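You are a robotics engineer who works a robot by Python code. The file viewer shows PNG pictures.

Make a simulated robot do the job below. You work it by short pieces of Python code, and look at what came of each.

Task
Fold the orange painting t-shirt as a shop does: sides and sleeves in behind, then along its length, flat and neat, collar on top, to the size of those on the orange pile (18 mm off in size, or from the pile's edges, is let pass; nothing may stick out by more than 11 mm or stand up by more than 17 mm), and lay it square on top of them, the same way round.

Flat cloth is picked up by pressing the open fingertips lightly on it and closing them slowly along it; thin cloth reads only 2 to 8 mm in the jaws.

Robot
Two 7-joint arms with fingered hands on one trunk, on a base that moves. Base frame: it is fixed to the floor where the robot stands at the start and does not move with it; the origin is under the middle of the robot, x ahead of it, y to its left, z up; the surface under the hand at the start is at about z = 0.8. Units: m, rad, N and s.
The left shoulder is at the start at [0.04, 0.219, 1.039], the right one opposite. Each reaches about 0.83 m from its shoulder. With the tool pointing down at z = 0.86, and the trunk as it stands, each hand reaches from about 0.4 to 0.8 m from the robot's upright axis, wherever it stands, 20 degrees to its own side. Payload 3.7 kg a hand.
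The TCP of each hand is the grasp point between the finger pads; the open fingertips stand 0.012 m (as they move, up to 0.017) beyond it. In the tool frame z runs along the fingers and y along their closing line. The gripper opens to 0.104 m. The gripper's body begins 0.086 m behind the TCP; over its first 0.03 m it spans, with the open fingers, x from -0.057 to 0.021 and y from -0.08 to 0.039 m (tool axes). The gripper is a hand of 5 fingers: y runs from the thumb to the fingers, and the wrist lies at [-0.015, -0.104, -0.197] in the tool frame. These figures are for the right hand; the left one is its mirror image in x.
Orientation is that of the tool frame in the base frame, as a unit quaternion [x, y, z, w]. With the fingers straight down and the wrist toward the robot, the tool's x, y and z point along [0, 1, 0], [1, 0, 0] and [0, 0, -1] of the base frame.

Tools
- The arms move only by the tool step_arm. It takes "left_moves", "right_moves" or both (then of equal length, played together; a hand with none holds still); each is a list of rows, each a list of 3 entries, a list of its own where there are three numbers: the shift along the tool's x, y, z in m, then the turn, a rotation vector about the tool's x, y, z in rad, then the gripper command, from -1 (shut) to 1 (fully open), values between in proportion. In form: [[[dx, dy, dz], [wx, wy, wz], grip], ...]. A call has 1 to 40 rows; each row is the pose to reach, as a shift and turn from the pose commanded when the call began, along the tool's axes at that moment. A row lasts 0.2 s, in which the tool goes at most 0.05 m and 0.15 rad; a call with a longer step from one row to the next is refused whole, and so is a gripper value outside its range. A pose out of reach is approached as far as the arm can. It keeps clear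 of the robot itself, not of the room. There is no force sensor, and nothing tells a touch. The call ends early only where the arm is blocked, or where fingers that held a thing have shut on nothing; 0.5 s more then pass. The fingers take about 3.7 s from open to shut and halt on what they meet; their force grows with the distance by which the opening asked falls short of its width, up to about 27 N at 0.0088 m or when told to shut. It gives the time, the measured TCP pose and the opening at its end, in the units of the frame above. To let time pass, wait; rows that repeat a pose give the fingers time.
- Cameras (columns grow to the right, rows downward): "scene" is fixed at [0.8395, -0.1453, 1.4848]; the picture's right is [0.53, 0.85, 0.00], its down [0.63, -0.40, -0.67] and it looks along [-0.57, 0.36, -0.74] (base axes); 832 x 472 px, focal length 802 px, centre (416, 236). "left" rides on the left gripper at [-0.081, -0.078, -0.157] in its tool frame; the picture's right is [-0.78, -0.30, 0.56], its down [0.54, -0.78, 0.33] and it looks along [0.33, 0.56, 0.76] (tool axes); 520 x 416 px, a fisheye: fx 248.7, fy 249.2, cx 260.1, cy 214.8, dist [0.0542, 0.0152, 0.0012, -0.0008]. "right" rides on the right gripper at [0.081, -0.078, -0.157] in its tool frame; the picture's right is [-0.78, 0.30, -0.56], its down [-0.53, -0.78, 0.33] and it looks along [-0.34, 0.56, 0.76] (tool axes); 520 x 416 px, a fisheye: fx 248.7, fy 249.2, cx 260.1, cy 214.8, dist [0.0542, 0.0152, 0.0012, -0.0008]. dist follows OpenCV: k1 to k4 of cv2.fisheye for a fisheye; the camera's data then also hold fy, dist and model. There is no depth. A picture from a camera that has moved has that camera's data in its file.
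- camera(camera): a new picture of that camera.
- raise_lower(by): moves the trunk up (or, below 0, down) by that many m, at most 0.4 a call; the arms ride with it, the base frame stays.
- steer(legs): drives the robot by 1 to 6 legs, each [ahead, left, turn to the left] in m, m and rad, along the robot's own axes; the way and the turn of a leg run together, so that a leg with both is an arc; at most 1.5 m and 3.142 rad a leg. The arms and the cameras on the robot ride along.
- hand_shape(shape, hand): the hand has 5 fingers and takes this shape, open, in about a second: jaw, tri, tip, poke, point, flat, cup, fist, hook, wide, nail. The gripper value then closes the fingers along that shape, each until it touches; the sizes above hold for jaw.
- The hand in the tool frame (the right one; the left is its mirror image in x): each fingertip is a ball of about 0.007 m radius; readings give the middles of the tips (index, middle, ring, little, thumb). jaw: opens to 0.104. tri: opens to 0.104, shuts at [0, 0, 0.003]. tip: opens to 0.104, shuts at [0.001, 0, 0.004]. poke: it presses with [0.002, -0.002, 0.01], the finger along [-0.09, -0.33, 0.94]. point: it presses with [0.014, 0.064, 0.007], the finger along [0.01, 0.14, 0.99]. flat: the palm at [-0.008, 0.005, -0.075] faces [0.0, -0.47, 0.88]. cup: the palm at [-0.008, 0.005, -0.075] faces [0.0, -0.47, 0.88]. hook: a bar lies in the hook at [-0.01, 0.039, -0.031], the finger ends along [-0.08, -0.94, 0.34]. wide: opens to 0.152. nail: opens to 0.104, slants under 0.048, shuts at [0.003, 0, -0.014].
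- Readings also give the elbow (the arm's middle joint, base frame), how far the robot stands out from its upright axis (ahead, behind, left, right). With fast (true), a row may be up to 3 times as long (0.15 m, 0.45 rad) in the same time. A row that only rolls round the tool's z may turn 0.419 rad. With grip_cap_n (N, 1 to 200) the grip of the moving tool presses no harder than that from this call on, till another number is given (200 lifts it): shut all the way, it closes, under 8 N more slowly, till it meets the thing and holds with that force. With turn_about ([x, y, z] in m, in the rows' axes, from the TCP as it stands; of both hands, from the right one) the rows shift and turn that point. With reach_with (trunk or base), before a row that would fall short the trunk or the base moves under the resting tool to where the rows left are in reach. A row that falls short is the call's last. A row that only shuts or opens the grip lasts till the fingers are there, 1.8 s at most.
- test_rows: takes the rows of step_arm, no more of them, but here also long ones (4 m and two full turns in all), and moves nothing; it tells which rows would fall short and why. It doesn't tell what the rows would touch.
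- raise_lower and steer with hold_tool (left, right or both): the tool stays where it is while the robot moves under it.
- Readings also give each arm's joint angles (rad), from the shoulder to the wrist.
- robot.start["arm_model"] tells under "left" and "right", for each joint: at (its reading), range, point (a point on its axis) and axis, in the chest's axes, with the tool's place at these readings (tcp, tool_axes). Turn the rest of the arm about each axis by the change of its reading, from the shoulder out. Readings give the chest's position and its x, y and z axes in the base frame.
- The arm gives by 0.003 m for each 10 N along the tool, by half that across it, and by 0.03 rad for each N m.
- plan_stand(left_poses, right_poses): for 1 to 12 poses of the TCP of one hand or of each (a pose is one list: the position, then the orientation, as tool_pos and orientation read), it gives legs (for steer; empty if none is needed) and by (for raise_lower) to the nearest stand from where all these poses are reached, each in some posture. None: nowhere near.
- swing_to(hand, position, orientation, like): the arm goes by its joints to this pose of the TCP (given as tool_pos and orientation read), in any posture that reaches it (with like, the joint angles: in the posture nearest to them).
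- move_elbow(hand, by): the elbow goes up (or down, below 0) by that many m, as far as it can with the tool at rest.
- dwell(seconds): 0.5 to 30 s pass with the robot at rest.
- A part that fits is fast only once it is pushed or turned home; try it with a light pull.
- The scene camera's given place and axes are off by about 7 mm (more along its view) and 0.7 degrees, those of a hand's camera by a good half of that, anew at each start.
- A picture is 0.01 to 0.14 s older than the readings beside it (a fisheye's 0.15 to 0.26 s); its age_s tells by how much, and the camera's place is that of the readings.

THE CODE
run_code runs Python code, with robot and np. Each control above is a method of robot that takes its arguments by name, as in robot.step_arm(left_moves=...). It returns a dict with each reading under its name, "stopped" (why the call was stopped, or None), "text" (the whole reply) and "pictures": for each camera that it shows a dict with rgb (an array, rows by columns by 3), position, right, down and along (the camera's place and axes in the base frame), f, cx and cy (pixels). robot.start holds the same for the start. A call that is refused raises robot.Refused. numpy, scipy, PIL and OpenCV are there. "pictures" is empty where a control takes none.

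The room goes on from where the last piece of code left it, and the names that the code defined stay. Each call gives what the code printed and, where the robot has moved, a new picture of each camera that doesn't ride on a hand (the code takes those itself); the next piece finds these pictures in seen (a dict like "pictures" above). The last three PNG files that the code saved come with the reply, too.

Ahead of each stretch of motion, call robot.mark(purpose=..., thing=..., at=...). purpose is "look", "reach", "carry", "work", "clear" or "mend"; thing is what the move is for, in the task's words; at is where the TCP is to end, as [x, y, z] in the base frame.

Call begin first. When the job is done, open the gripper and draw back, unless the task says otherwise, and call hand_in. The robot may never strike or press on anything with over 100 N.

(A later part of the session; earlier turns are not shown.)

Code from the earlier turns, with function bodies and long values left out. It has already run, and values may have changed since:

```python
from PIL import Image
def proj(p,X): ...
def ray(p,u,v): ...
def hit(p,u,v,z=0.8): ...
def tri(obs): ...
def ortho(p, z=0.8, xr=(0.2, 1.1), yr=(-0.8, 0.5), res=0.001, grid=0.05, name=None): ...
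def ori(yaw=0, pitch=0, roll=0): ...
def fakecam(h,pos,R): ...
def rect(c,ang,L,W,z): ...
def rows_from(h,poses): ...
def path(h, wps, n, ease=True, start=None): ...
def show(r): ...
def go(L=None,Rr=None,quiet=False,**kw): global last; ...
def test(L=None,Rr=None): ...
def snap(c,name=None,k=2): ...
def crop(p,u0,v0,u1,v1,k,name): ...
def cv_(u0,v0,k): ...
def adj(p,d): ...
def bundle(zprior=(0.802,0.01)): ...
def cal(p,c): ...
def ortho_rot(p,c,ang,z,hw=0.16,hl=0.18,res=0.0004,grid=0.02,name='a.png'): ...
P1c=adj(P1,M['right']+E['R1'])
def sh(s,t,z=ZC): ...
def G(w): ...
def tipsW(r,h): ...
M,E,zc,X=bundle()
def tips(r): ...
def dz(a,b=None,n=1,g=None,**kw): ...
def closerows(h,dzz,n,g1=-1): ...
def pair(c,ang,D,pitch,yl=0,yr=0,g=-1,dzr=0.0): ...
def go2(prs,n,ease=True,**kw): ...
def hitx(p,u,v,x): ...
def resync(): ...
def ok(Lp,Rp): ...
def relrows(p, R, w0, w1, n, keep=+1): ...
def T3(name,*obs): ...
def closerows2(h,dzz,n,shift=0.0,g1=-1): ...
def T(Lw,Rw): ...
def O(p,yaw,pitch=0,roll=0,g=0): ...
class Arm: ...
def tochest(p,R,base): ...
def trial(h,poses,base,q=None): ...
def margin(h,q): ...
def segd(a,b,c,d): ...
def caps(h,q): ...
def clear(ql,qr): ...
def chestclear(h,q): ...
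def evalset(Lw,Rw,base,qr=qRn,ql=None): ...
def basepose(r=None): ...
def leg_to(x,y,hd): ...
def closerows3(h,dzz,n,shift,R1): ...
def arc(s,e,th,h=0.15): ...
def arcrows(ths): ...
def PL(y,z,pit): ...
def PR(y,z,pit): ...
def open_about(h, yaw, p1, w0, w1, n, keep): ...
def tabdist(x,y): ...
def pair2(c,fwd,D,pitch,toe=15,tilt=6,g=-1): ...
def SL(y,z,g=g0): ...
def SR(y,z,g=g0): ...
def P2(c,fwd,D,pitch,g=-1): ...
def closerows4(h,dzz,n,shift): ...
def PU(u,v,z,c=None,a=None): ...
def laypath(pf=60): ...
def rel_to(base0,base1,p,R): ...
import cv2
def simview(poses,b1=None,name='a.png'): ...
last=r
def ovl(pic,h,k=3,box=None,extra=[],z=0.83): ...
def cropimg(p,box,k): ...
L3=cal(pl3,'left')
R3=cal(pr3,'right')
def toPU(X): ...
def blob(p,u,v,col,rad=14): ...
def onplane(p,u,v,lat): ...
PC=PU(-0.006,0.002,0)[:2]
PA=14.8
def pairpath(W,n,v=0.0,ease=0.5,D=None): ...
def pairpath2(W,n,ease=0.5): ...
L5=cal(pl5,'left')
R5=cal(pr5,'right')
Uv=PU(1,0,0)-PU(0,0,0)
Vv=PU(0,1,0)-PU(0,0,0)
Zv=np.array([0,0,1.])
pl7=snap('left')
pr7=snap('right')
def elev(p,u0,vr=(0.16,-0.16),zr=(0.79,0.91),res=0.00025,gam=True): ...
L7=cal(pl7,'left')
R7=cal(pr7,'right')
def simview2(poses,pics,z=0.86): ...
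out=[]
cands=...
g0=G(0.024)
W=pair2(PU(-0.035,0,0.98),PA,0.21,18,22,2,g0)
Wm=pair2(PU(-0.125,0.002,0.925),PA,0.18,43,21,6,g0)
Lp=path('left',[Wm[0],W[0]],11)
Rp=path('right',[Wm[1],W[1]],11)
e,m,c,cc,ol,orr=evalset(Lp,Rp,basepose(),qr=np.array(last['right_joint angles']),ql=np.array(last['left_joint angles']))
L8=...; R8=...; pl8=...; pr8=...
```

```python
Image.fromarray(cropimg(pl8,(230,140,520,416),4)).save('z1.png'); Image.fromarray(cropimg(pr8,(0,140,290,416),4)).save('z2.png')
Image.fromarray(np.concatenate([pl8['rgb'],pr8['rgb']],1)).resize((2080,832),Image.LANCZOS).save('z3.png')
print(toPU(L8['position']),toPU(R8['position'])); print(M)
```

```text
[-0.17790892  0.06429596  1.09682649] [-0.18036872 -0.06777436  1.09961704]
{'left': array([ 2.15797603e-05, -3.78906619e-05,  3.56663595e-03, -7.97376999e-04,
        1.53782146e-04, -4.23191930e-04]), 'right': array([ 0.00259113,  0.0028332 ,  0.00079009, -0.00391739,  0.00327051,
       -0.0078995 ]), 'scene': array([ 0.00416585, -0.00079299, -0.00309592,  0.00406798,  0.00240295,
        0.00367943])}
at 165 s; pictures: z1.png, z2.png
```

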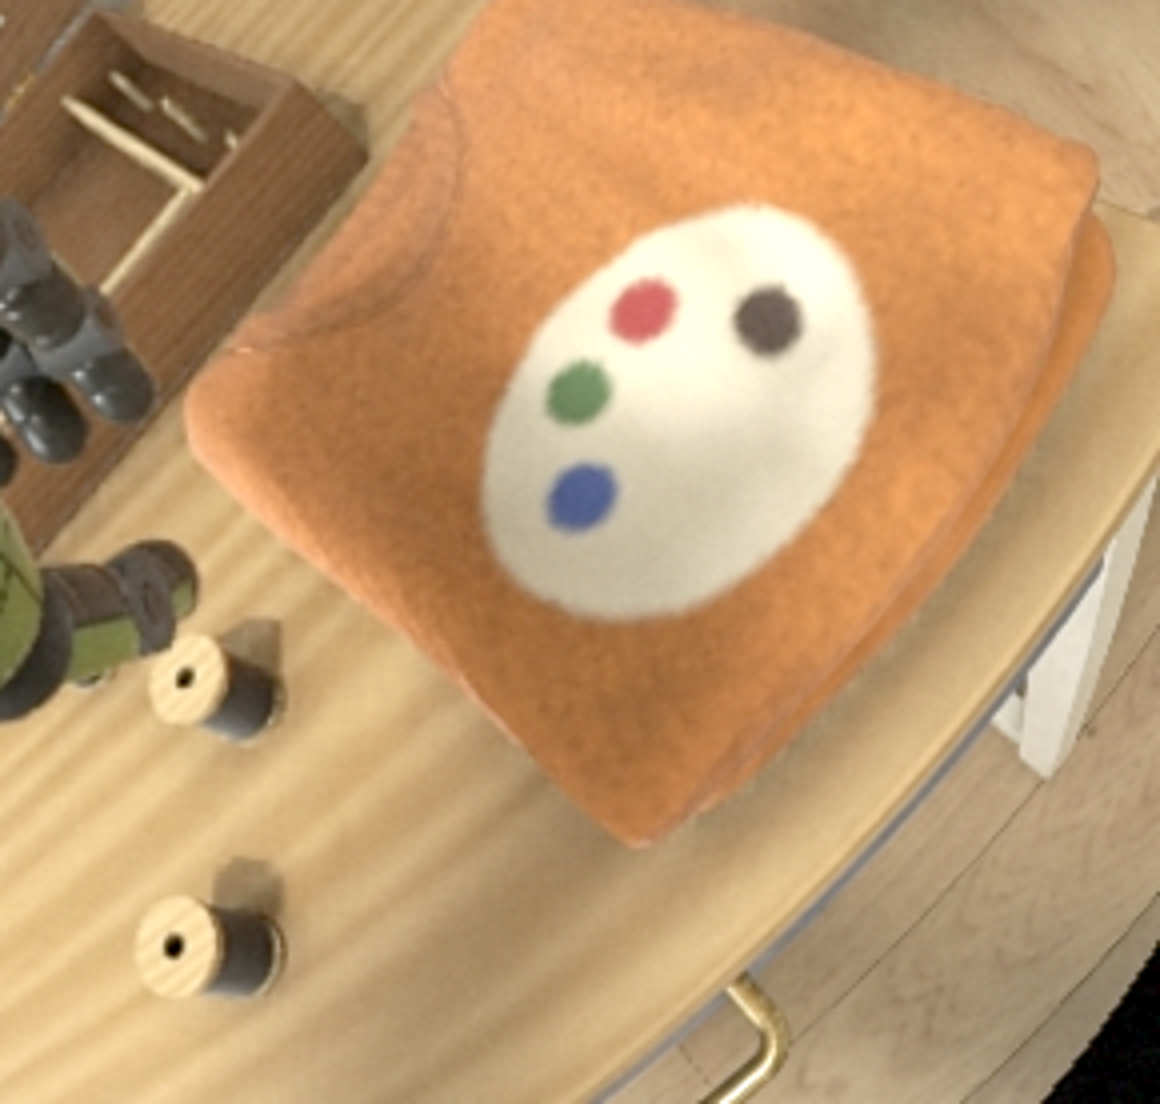

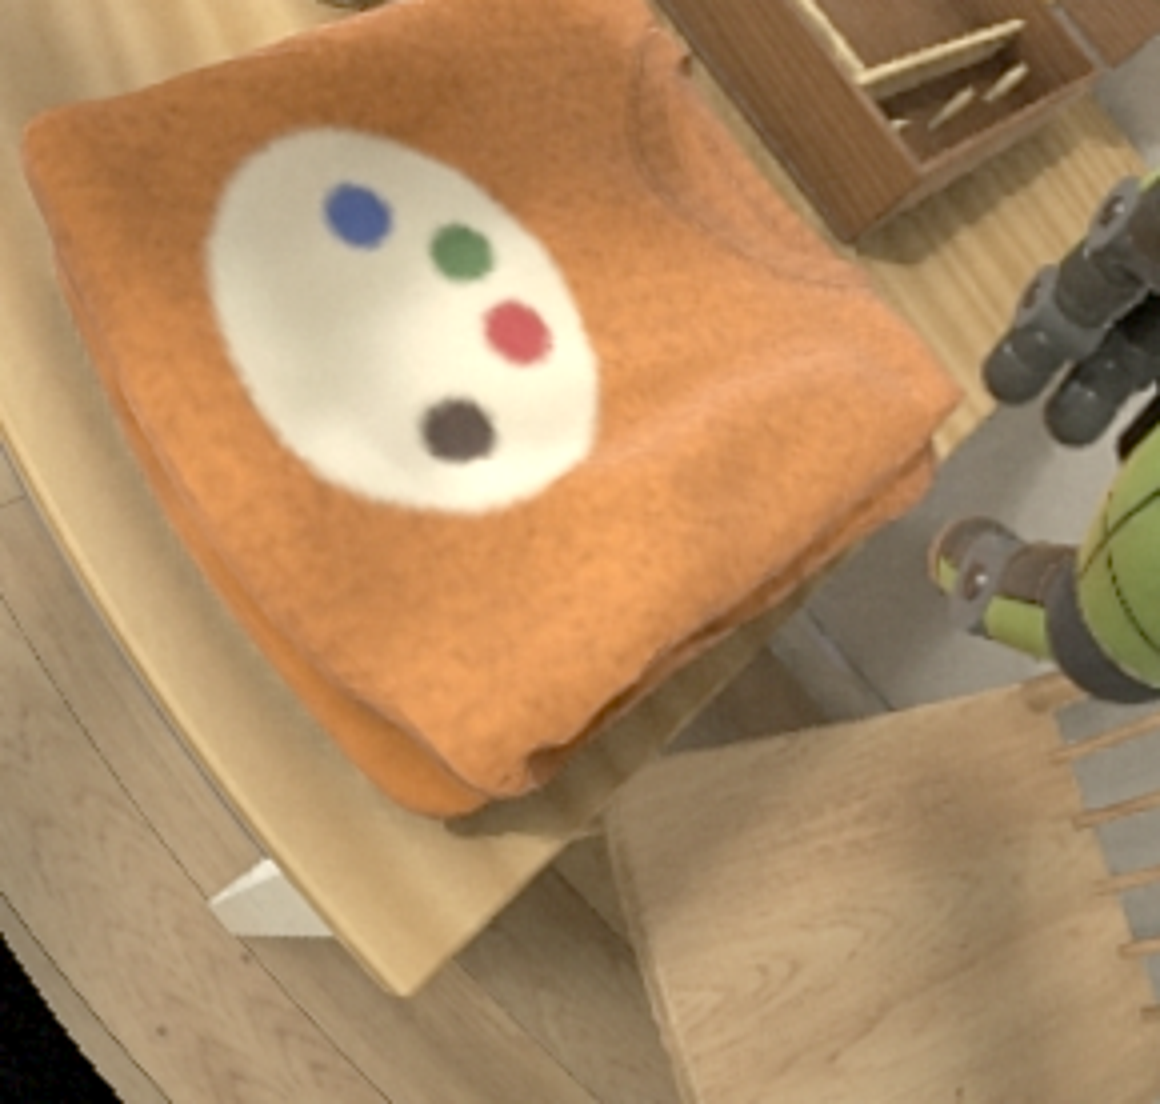

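```python
def gridimg(p,box,k):
    a=cropimg(p,box,k).copy(); u0,v0,u1,v1=box
    for u in range((u0//20+1)*20,u1,20):
        x=int((u-u0+.5)*k); cv2.line(a,(x,0),(x,8),(255,0,0),1); cv2.putText(a,str(u),(x+2,18),0,0.4,(255,0,0),1)
    for v in range((v0//20+1)*20,v1,20):
        y=int((v-v0+.5)*k); cv2.line(a,(0,y),(8,y),(255,0,0),1); cv2.putText(a,str(v),(10,y+4),0,0.4,(255,0,0),1)
    return a
Image.fromarray(gridimg(pl8,(0,0,520,416),3)).save('z1.png'); Image.fromarray(gridimg(pr8,(0,0,520,416),3)).save('z2.png')
```

```text
at 165 s; pictures: z1.png, z2.png
```

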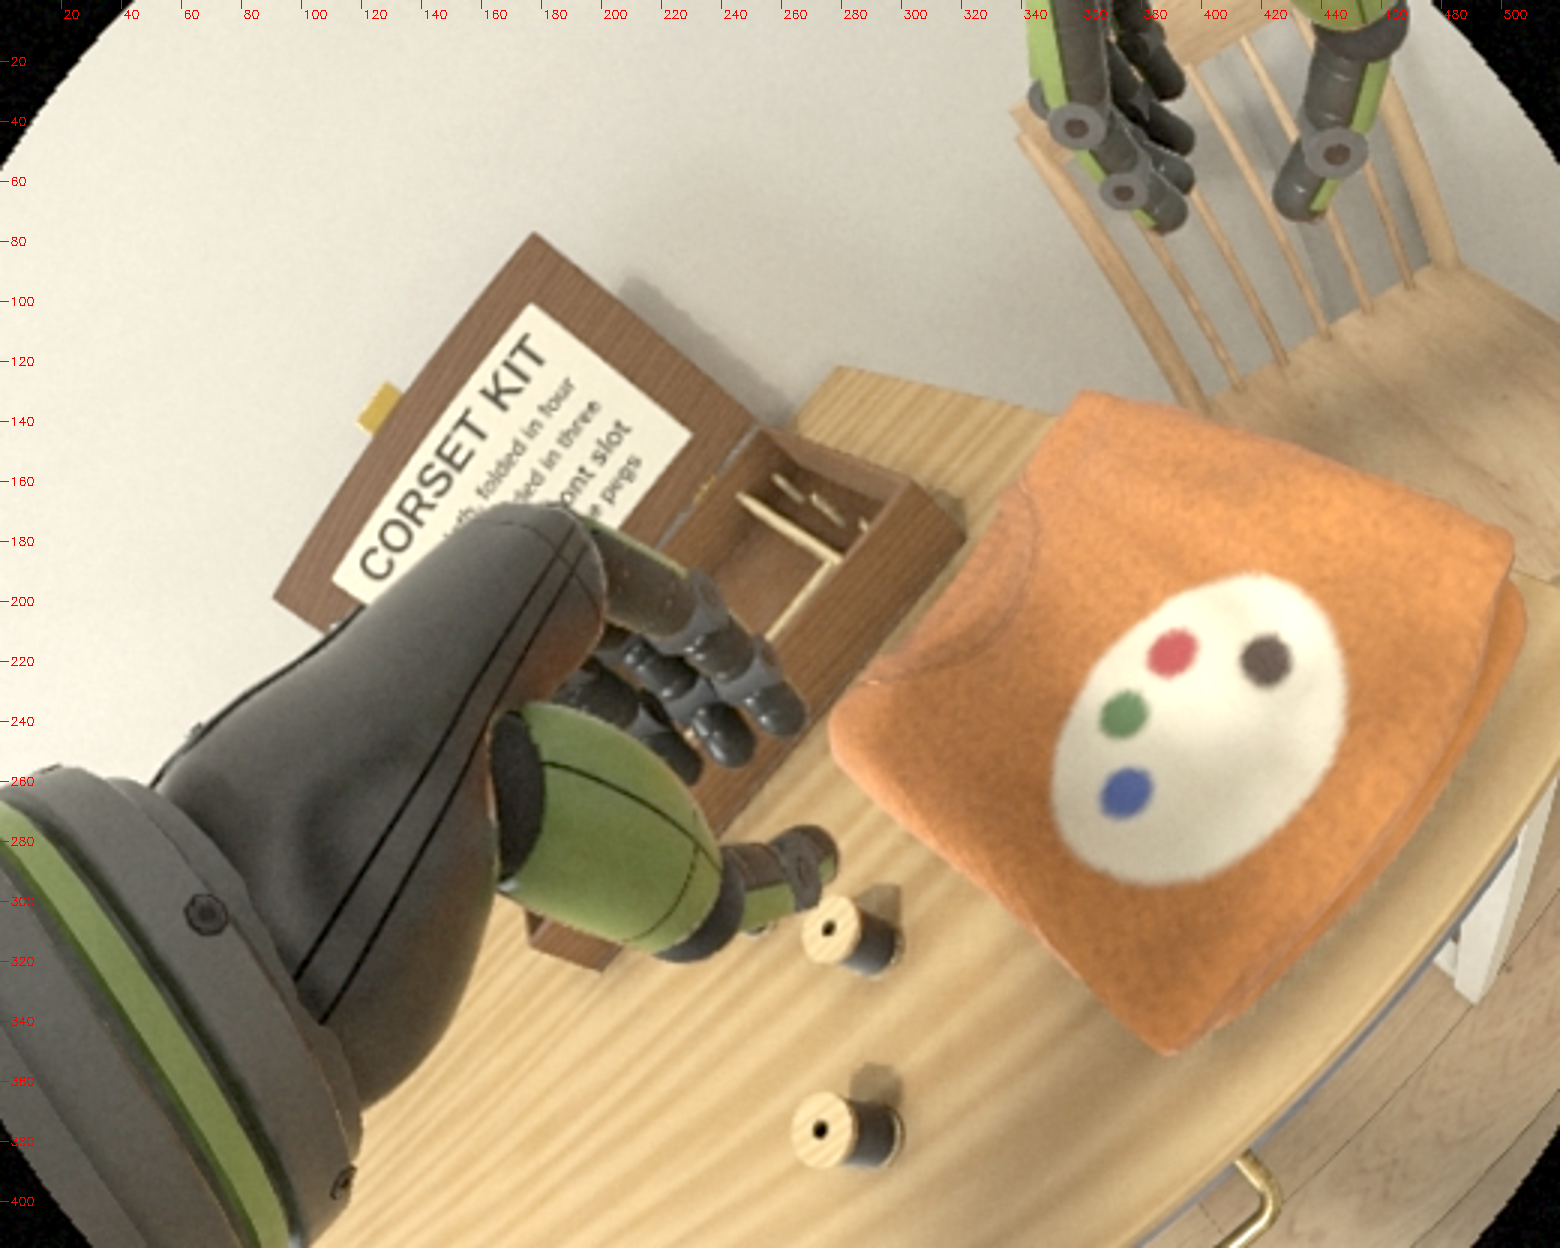

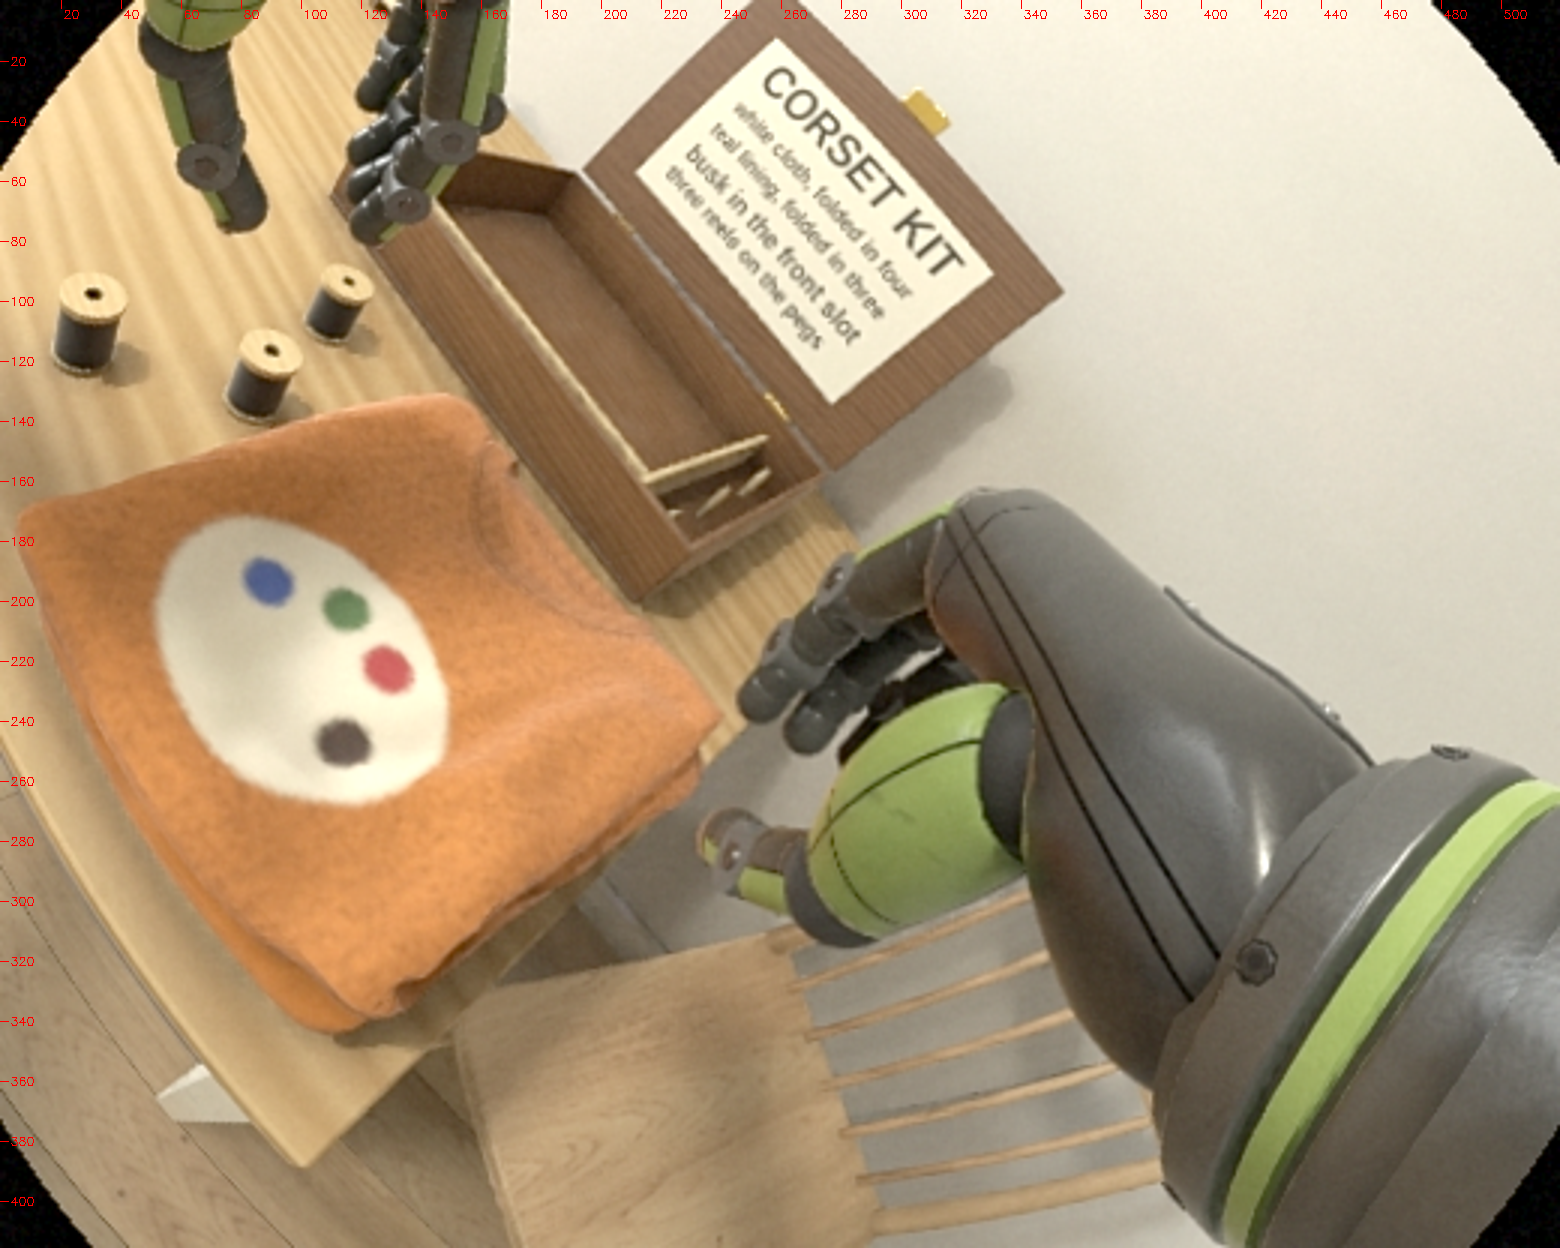

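```python
from scipy.optimize import least_squares
def px(d,k,o=(0,0)): return {n:((x+.5)/k-.5+o[0],(y+.5)/k-.5+o[1]) for n,(x,y) in d.items()}
OBS={}
OBS['L8']=(L8,px(dict(lidTR=(534,232),labTR=(532,304),labBR=(692,435),labTL=(332,580),boxTR=(912,477),boxBR=(964,538),boxTL=(529,945),boxBL=(602,970),rA=(821,1130),rB=(828,929),
   mr=(1172,653),mg=(1123,715),mb=(1126,793),mk=(1266,660),foot=(1477,1004),div=(738,494)),3))
OBS['R8']=(R8,px(dict(lidTR=(1064,292),labTR=(993,273),labBR=(832,403),labTL=(776,39),labBL=(636,173),boxTR=(691,550),boxBR=(640,603),boxBL=(330,197),rA=(93,294),rB=(272,351),rC=(348,282),
   mr=(388,668),mg=(346,609),mb=(268,581),mk=(344,742),foot=(158,1099),tc=(302,1164),div=(767,438)),3))
OBS['P1']=(P1c,{**px(dict(boxTR=(279,174),boxBR=(268,221),rA=(77,592),rB=(101,445),tc=(521,488),div=(135,38),pb=(350,471),pk=(427,448)),2),'pr':(194.7,209.9),'pg':(180,216)})
OBS['L5']=(L5,px(dict(lidTR=(487,315),labTR=(484,351),rA=(432,787),rB=(509,671),rC=(470,665),boxBL=(415,733),boxTL=(377,698),pb=(724,555),pg=(743,510),pr=(786,472),pk=(837,452)),2))
OBS['R5']=(R5,px(dict(lidTR=(574,348),lidTL=(410,181),labTR=(537,338),labTL=(413,211),labBR=(451,417),labBL=(327,279),rA=(76,213),rB=(181,299),pb=(217,456),pg=(269,492),pr=(300,540),pk=(296,576)),2))
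OBS['L3']=(L3,{**px(dict(lidTR=(443,241),labTR=(437,300),labBR=(545,412),boxTL=(427,812),boxBL=(472,819),rC=(592,811)),2),'pr':(499.9,363.5),'pg':(484.2,380.3)})
OBS['R3']=(R3,{**px(dict(lidTR=(621,275),lidTL=(377,57),labTR=(562,268),labTL=(384,102),labBR=(456,381),boxTL=(78,250),boxBL=(71,292),rC=(59,388),rB=(3,472)),2),'pr':(35.7,384.5),'pg':(21.8,365.8)})
OBS['L7']=(L7,px(dict(lidTR=(185,425),labTR=(175,490),labBR=(322,635),tc=(1043,373),tcb=(1097,440)),4,(200,60)))
OBS['R7']=(R7,px(dict(lidTR=(1135,482),lidTL=(842,179),labTR=(1069,466),labTL=(845,231),labBR=(914,603),labBL=(684,352),tc=(945,1196),tcb=(866,1259)),4,(0,60)))
def BA(OBS,verbose=True):
    cams=list(OBS); names=sorted({n for c in cams for n in OBS[c][1] if sum(n in OBS[d][1] for d in cams)>1})
    X0=np.array([tri([(OBS[c][0],*OBS[c][1][n]) for c in cams if n in OBS[c][1]])[0] for n in names]); nc=len(cams)
    def unpack(x):
        sh={'L':x[:6],'R':x[6:12],'P':np.zeros(6)}; D=x[12:12+6*nc].reshape(nc,6); X=x[12+6*nc:].reshape(-1,3)
        return {c:adj(OBS[c][0],sh[c[0]]+D[i]) for i,c in enumerate(cams)},D,dict(zip(names,X))
    def res(x):
        C,D,X=unpack(x); r=[]
        for c in cams:
            ns=[n for n in OBS[c][1] if n in X]
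            r.append(((proj(C[c],np.array([X[n] for n in ns]))-np.array([OBS[c][1][n] for n in ns]))/0.5).ravel())
        sg=np.array([.003]*3+[.01]*3); r+= [x[:6]/sg,x[6:12]/sg]
        for i,c in enumerate(cams): r.append(D[i]/(sg*(3 if c[0]=='P' else 0.6)))
        r.append(np.array([(X[n][2]-0.803)/0.001 for n in ['boxBR','boxBL','tc']]+[X['foot'][2]/0.01,(X['rA'][2]-X['rB'][2])/.0005,(X['rA'][2]-X['rC'][2])/.0005]))
        return np.concatenate(r)
    s=least_squares(res,np.r_[np.zeros(12+6*nc),X0.ravel()],loss='soft_l1',x_scale=0.01); C,D,X=unpack(s.x)
    if verbose:
        print('shared',s.x[:6].round(4),s.x[6:12].round(4))
        for i,c in enumerate(cams):
            e={n:np.linalg.norm(proj(C[c],X[n])-OBS[c][1][n]) for n in OBS[c][1] if n in X}; w=max(e,key=e.get)
            print(c,D[i].round(4),'rms %.2f worst %s %.2f'%(np.sqrt(np.mean(np.square(list(e.values())))),w,e[w]))
        for n in names: print(n,toPU(X[n]).round(4))
    return C,X
CB,XB=BA(OBS)
```

```text
shared [ 0.0007  0.0007 -0.0004 -0.005   0.0056 -0.0065] [ 0.0024 -0.0014  0.0015  0.0055  0.0008 -0.0117]
L8 [ 0.0005  0.0002  0.0006 -0.      0.0021  0.0009] rms 0.50 worst boxTL 1.15
R8 [ 0.0007 -0.0001 -0.0007 -0.      0.0009  0.0032] rms 0.45 worst boxTR 1.21
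P1 [ 0.0037  0.0005 -0.0025  0.0026  0.0083 -0.0068] rms 0.47 worst boxBR 0.90
L5 [ 0.0006 -0.0001 -0.0015  0.0007  0.0013  0.0005] rms 0.47 worst labTR 0.80
R5 [ 0.0009  0.0003 -0.0004  0.0007 -0.002  -0.0075] rms 0.45 worst labBL 0.68
L3 [-0.0008  0.001   0.002  -0.0022 -0.0042 -0.0021] rms 0.23 worst boxBL 0.34
R3 [ 0.0002  0.0002  0.0002 -0.0001  0.0018  0.0033] rms 0.65 worst rB 1.70
L7 [-0.0001 -0.0008 -0.001  -0.0003  0.0021 -0.0014] rms 0.40 worst tcb 0.62
R7 [-0.0012 -0.0011  0.002   0.0012 -0.0005 -0.0049] rms 0.41 worst lidTL 0.57
boxBL [0.1915 0.3606 0.8033]
boxBR [ 0.1938 -0.0261  0.8035]
boxTL [0.1952 0.3635 0.8587]
boxTR [ 0.1943 -0.0257  0.8625]
div [0.4418 0.0364 0.8381]
foot [-0.1312 -0.0817  0.0023]
labBL [0.4492 0.3105 0.9032]
labBR [0.455  0.0232 0.9025]
labTL [0.4799 0.3135 1.0776]
labTR [0.4779 0.0229 1.0773]
lidTL [0.4849 0.36   1.1118]
lidTR [ 0.491  -0.0245  1.114 ]
mb [-0.0411  0.0468  0.8607]
mg [-0.0187  0.0246  0.8597]
mk [-0.0523 -0.0193  0.8599]
mr [-0.0204 -0.0044  0.862 ]
pb [-0.0542  0.0332  0.838 ]
pg [-0.0328  0.0089  0.8371]
pk [-0.0674 -0.0331  0.8364]
pr [-0.0347 -0.0192  0.8341]
rA [-0.0347  0.2289  0.8396]
rB [0.0394 0.1759 0.8392]
rC [0.1145 0.2245 0.8396]
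tc [-0.1442 -0.1204  0.802 ]
tcb [-0.1453 -0.1195  0.7804]
at 165 s; pictures: none, as the robot has not moved
```

```python
from scipy.ndimage import gaussian_filter, uniform_filter
def grid_pts(z,hw=0.14,hl=0.15,res=0.001):
    us=np.arange(hl,-hl,-res); vs=np.arange(hw,-hw,-res); V,U=np.meshgrid(vs,us)
    return PU(0,0,0)+U[...,None]*Uv+V[...,None]*Vv+np.asarray(z)[...,None]*Zv,U,V
def warp(p,Xw,img=None):
    uv=proj(p,Xw).astype(np.float32); return cv2.remap(p['rgb'] if img is None else img,uv[...,0],uv[...,1],cv2.INTER_CUBIC)
def sweep(cams,zs=np.arange(0.83,0.90,0.001),sg=5):
    gs=[np.log(c['rgb'].astype(np.float32)[...,:2].mean(2)+8) for c in cams]; S=[]
    for z in zs:
        Xw,U,V=grid_pts(z); A=[]
        for c,g in zip(cams,gs):
            a=warp(c,Xw,g); a=gaussian_filter(a,0.6)-gaussian_filter(a,2.5); a=np.tanh(a/0.03); A.append(a/np.sqrt(gaussian_filter(a*a,sg)+1e-4))
        s=0;n=0
        for i in range(len(A)):
            for j in range(i): s=s+gaussian_filter(A[i]*A[j],sg); n+=1
        S.append(s/n)
    S=gaussian_filter(np.array(S),(1,0,0)); return zs[S.argmax(0)],S.max(0),U,V
H8,Q8,U_,V_=sweep([CB['L8'],CB['R8']])
def showH(H,Q,name,qmin=0.25,lo=0.845,hi=0.89):
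    c=cv2.applyColorMap((np.clip((H-lo)/(hi-lo),0,1)*255).astype(np.uint8),cv2.COLORMAP_JET)[...,::-1].copy(); c[Q<qmin]=60
    c=cv2.resize(c,None,fx=3,fy=3,interpolation=cv2.INTER_NEAREST)
    for i in range(10,H.shape[0],20):
        for j in range(0,H.shape[1],20):
            if Q[i,j]>qmin: cv2.putText(c,'%d'%round(H[i,j]*1000-800),(j*3-8,i*3+4),0,0.45,(0,0,0),1)
        cv2.putText(c,'%d'%round(U_[i,0]*1000),(2,i*3+4),0,0.4,(255,255,255),1)
    for j in range(20,H.shape[1],20): cv2.putText(c,'%d'%round(V_[0,j]*1000),(j*3-10,12),0,0.4,(255,255,255),1)
    if name: Image.fromarray(c).save(name)
    return c
showH(H8,Q8,'H.png')
ortho_rot(CB['P1'],PC,PA,0.837,name='o0.png');
```

```text
at 165 s; pictures: H.png, o0.png
```

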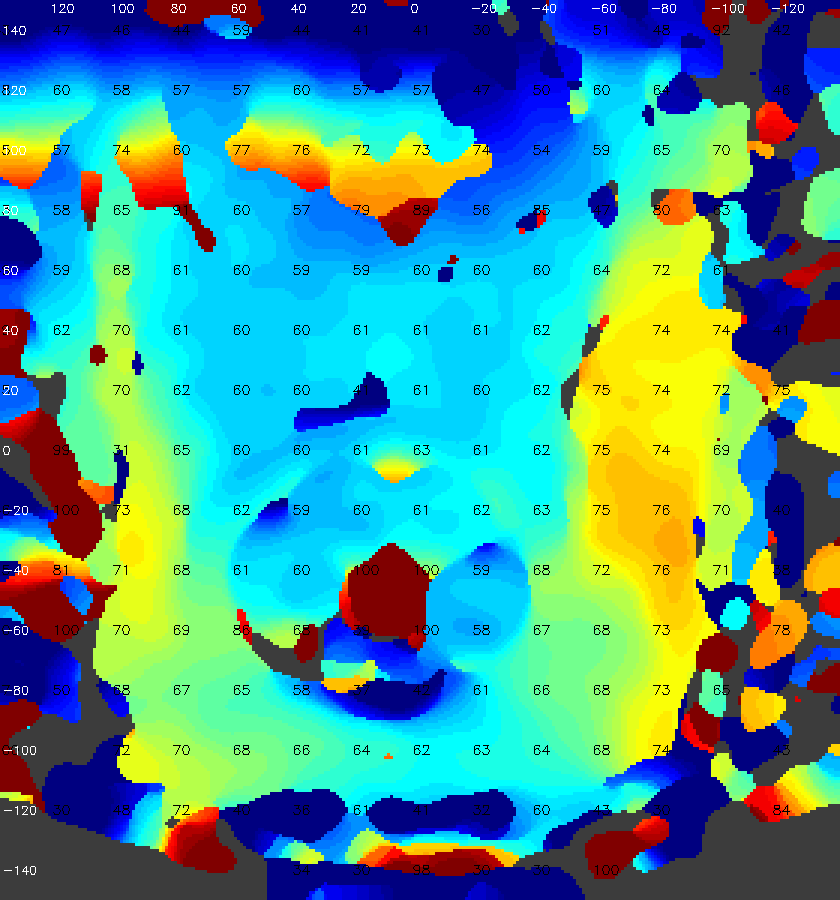

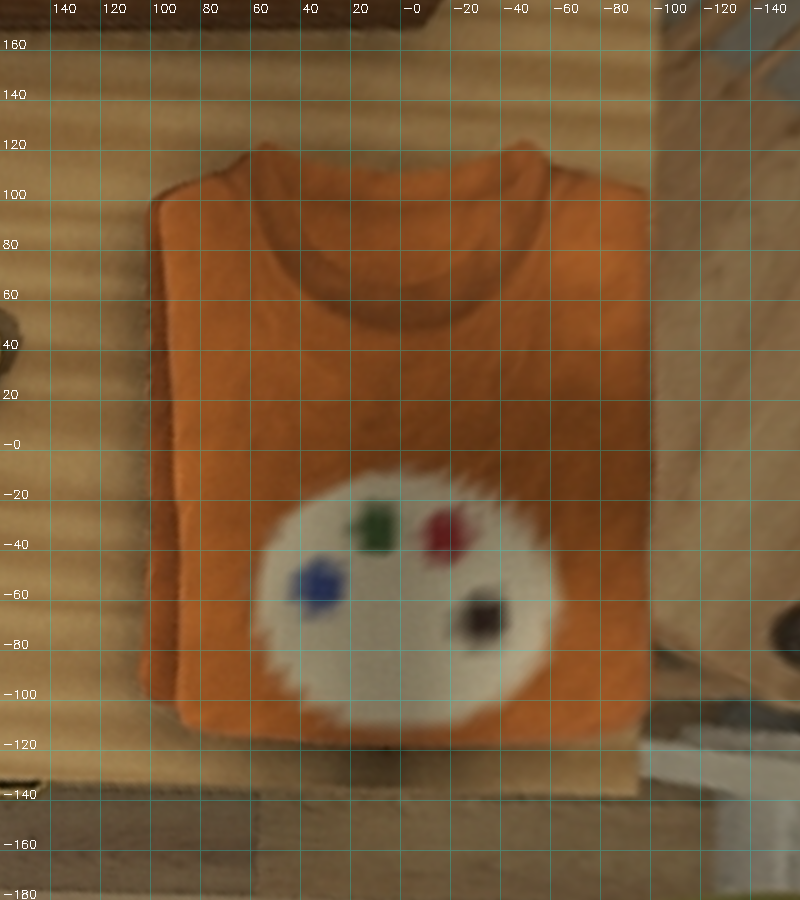

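```python
PILE=np.array([(0.100,0.096),(0.110,0.072),(0.123,0.054),(0.111,0.003),(0.123,-0.050),(0.112,-0.062),(0.103,-0.099),(0,-0.102),(-0.108,-0.098),(-0.116,-0.085),(-0.118,0),(-0.113,0.080),(-0.106,0.089),(0,0.090)])
def drawpile(im,hw=0.16,hl=0.18,res=0.0004):
    pts=np.c_[(hw-PILE[:,1])/res,(hl-PILE[:,0])/res].astype(np.int32); im=im.copy(); cv2.polylines(im,[pts],True,(255,255,255),1); return im
def orth(p,z):
    ortho_rot(p,PC,PA,z,name='/tmp/_o.png'); im=np.array(Image.open('/tmp/_o.png'))
    return drawpile(np.clip((im/255.)**0.8*1.15*255,0,255).astype(np.uint8))
Image.fromarray(np.concatenate([orth(CB['L8'],0.868),orth(CB['R8'],0.868)],1)).save('o3.png')
Image.fromarray(np.concatenate([orth(CB['L8'],0.852),orth(CB['R8'],0.852)],1)).save('o4.png')
Image.fromarray(np.concatenate([elev(CB['L7'],-0.11),elev(CB['R7'],-0.11)],0)).save('e1.png')
```

```text
at 165 s; pictures: _o.png, o4.png, e1.png
```

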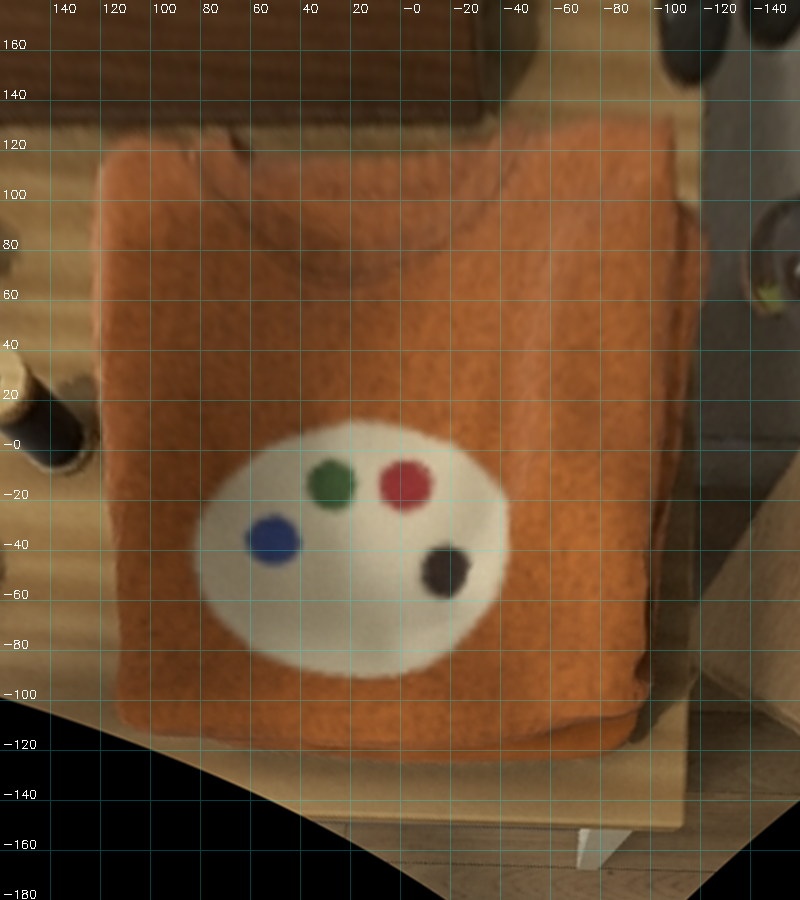

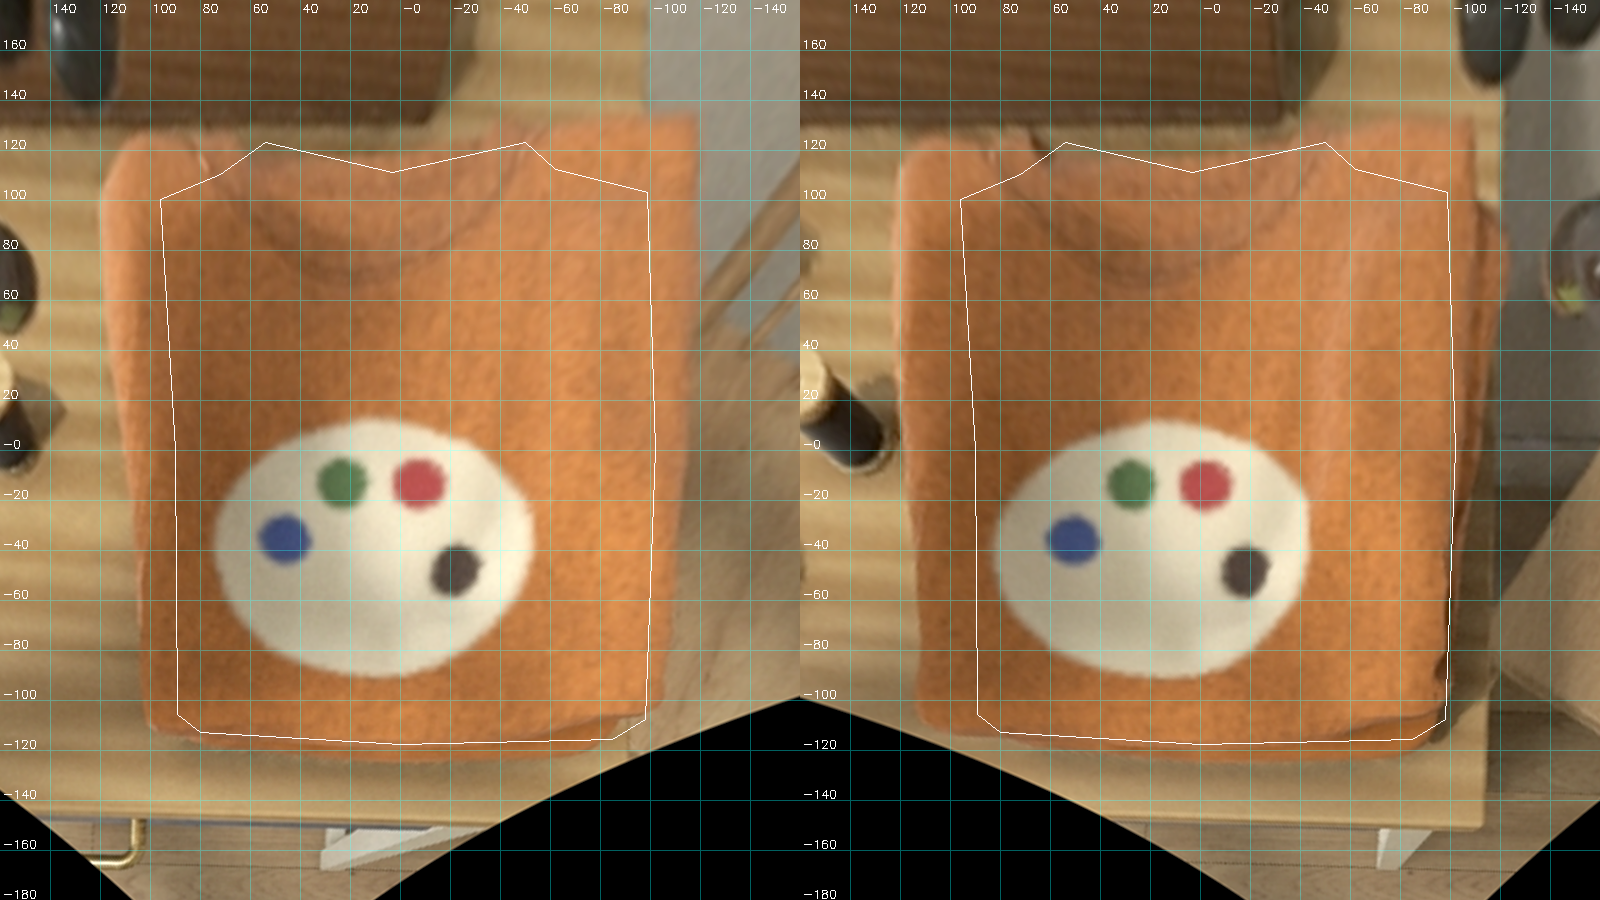

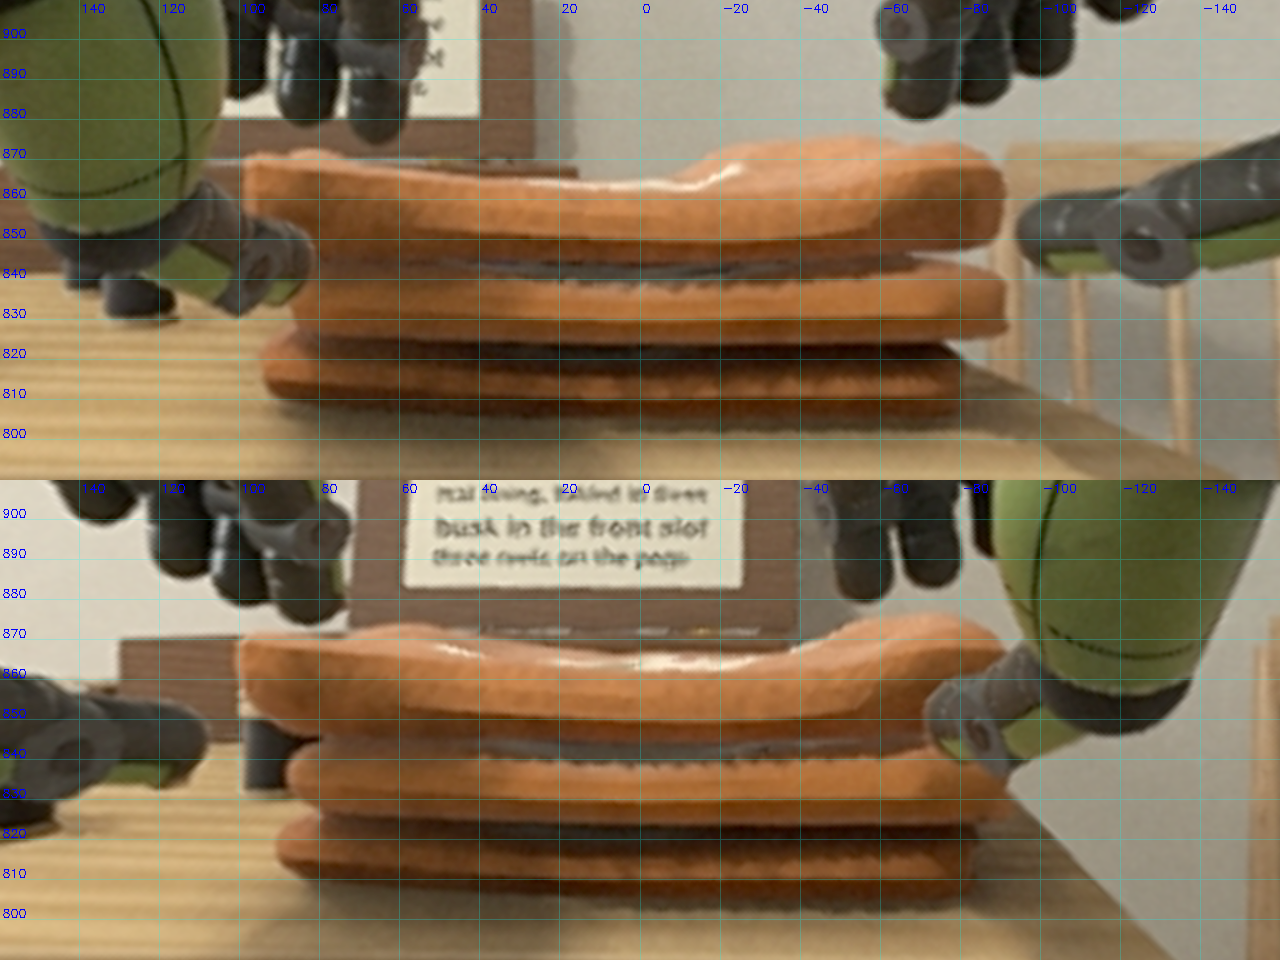

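```python
def orth(p,z):
    raw=ortho_rot(p,PC,PA,z,name=None); im=raw.copy(); ov=im.copy(); hw,hl,res=0.16,0.18,0.0004
    for x in np.arange(-0.16,0.17,0.02):
        cv2.line(ov,(0,int(round((hl-x)/res))),(800,int(round((hl-x)/res))),(0,255,255),1); cv2.line(ov,(int(round((hw-x)/res)),0),(int(round((hw-x)/res)),900),(0,255,255),1)
    im=cv2.addWeighted(im,0.85,ov,0.15,0); im=np.clip((im/255.)**0.8*1.15*255,0,255).astype(np.uint8)
    for x in np.arange(-0.16,0.17,0.02):
        cv2.putText(im,f'{x*1000:.0f}',(2,int(round((hl-x)/res))-2),0,0.4,(255,255,255),1); cv2.putText(im,f'{x*1000:.0f}',(int(round((hw-x)/res))+2,12),0,0.4,(255,255,255),1)
    return drawpile(im)
Image.fromarray(np.concatenate([orth(CB['L8'],0.866),orth(CB['R8'],0.866)],1)).save('o3.png')
Image.fromarray(cropimg(pr8,(100,200,260,360),8)).save('z2.png')
Image.fromarray(cropimg(pl8,(260,200,420,360),8)).save('z1.png')
```

```text
at 165 s; pictures: o3.png, z2.png, z1.png
```

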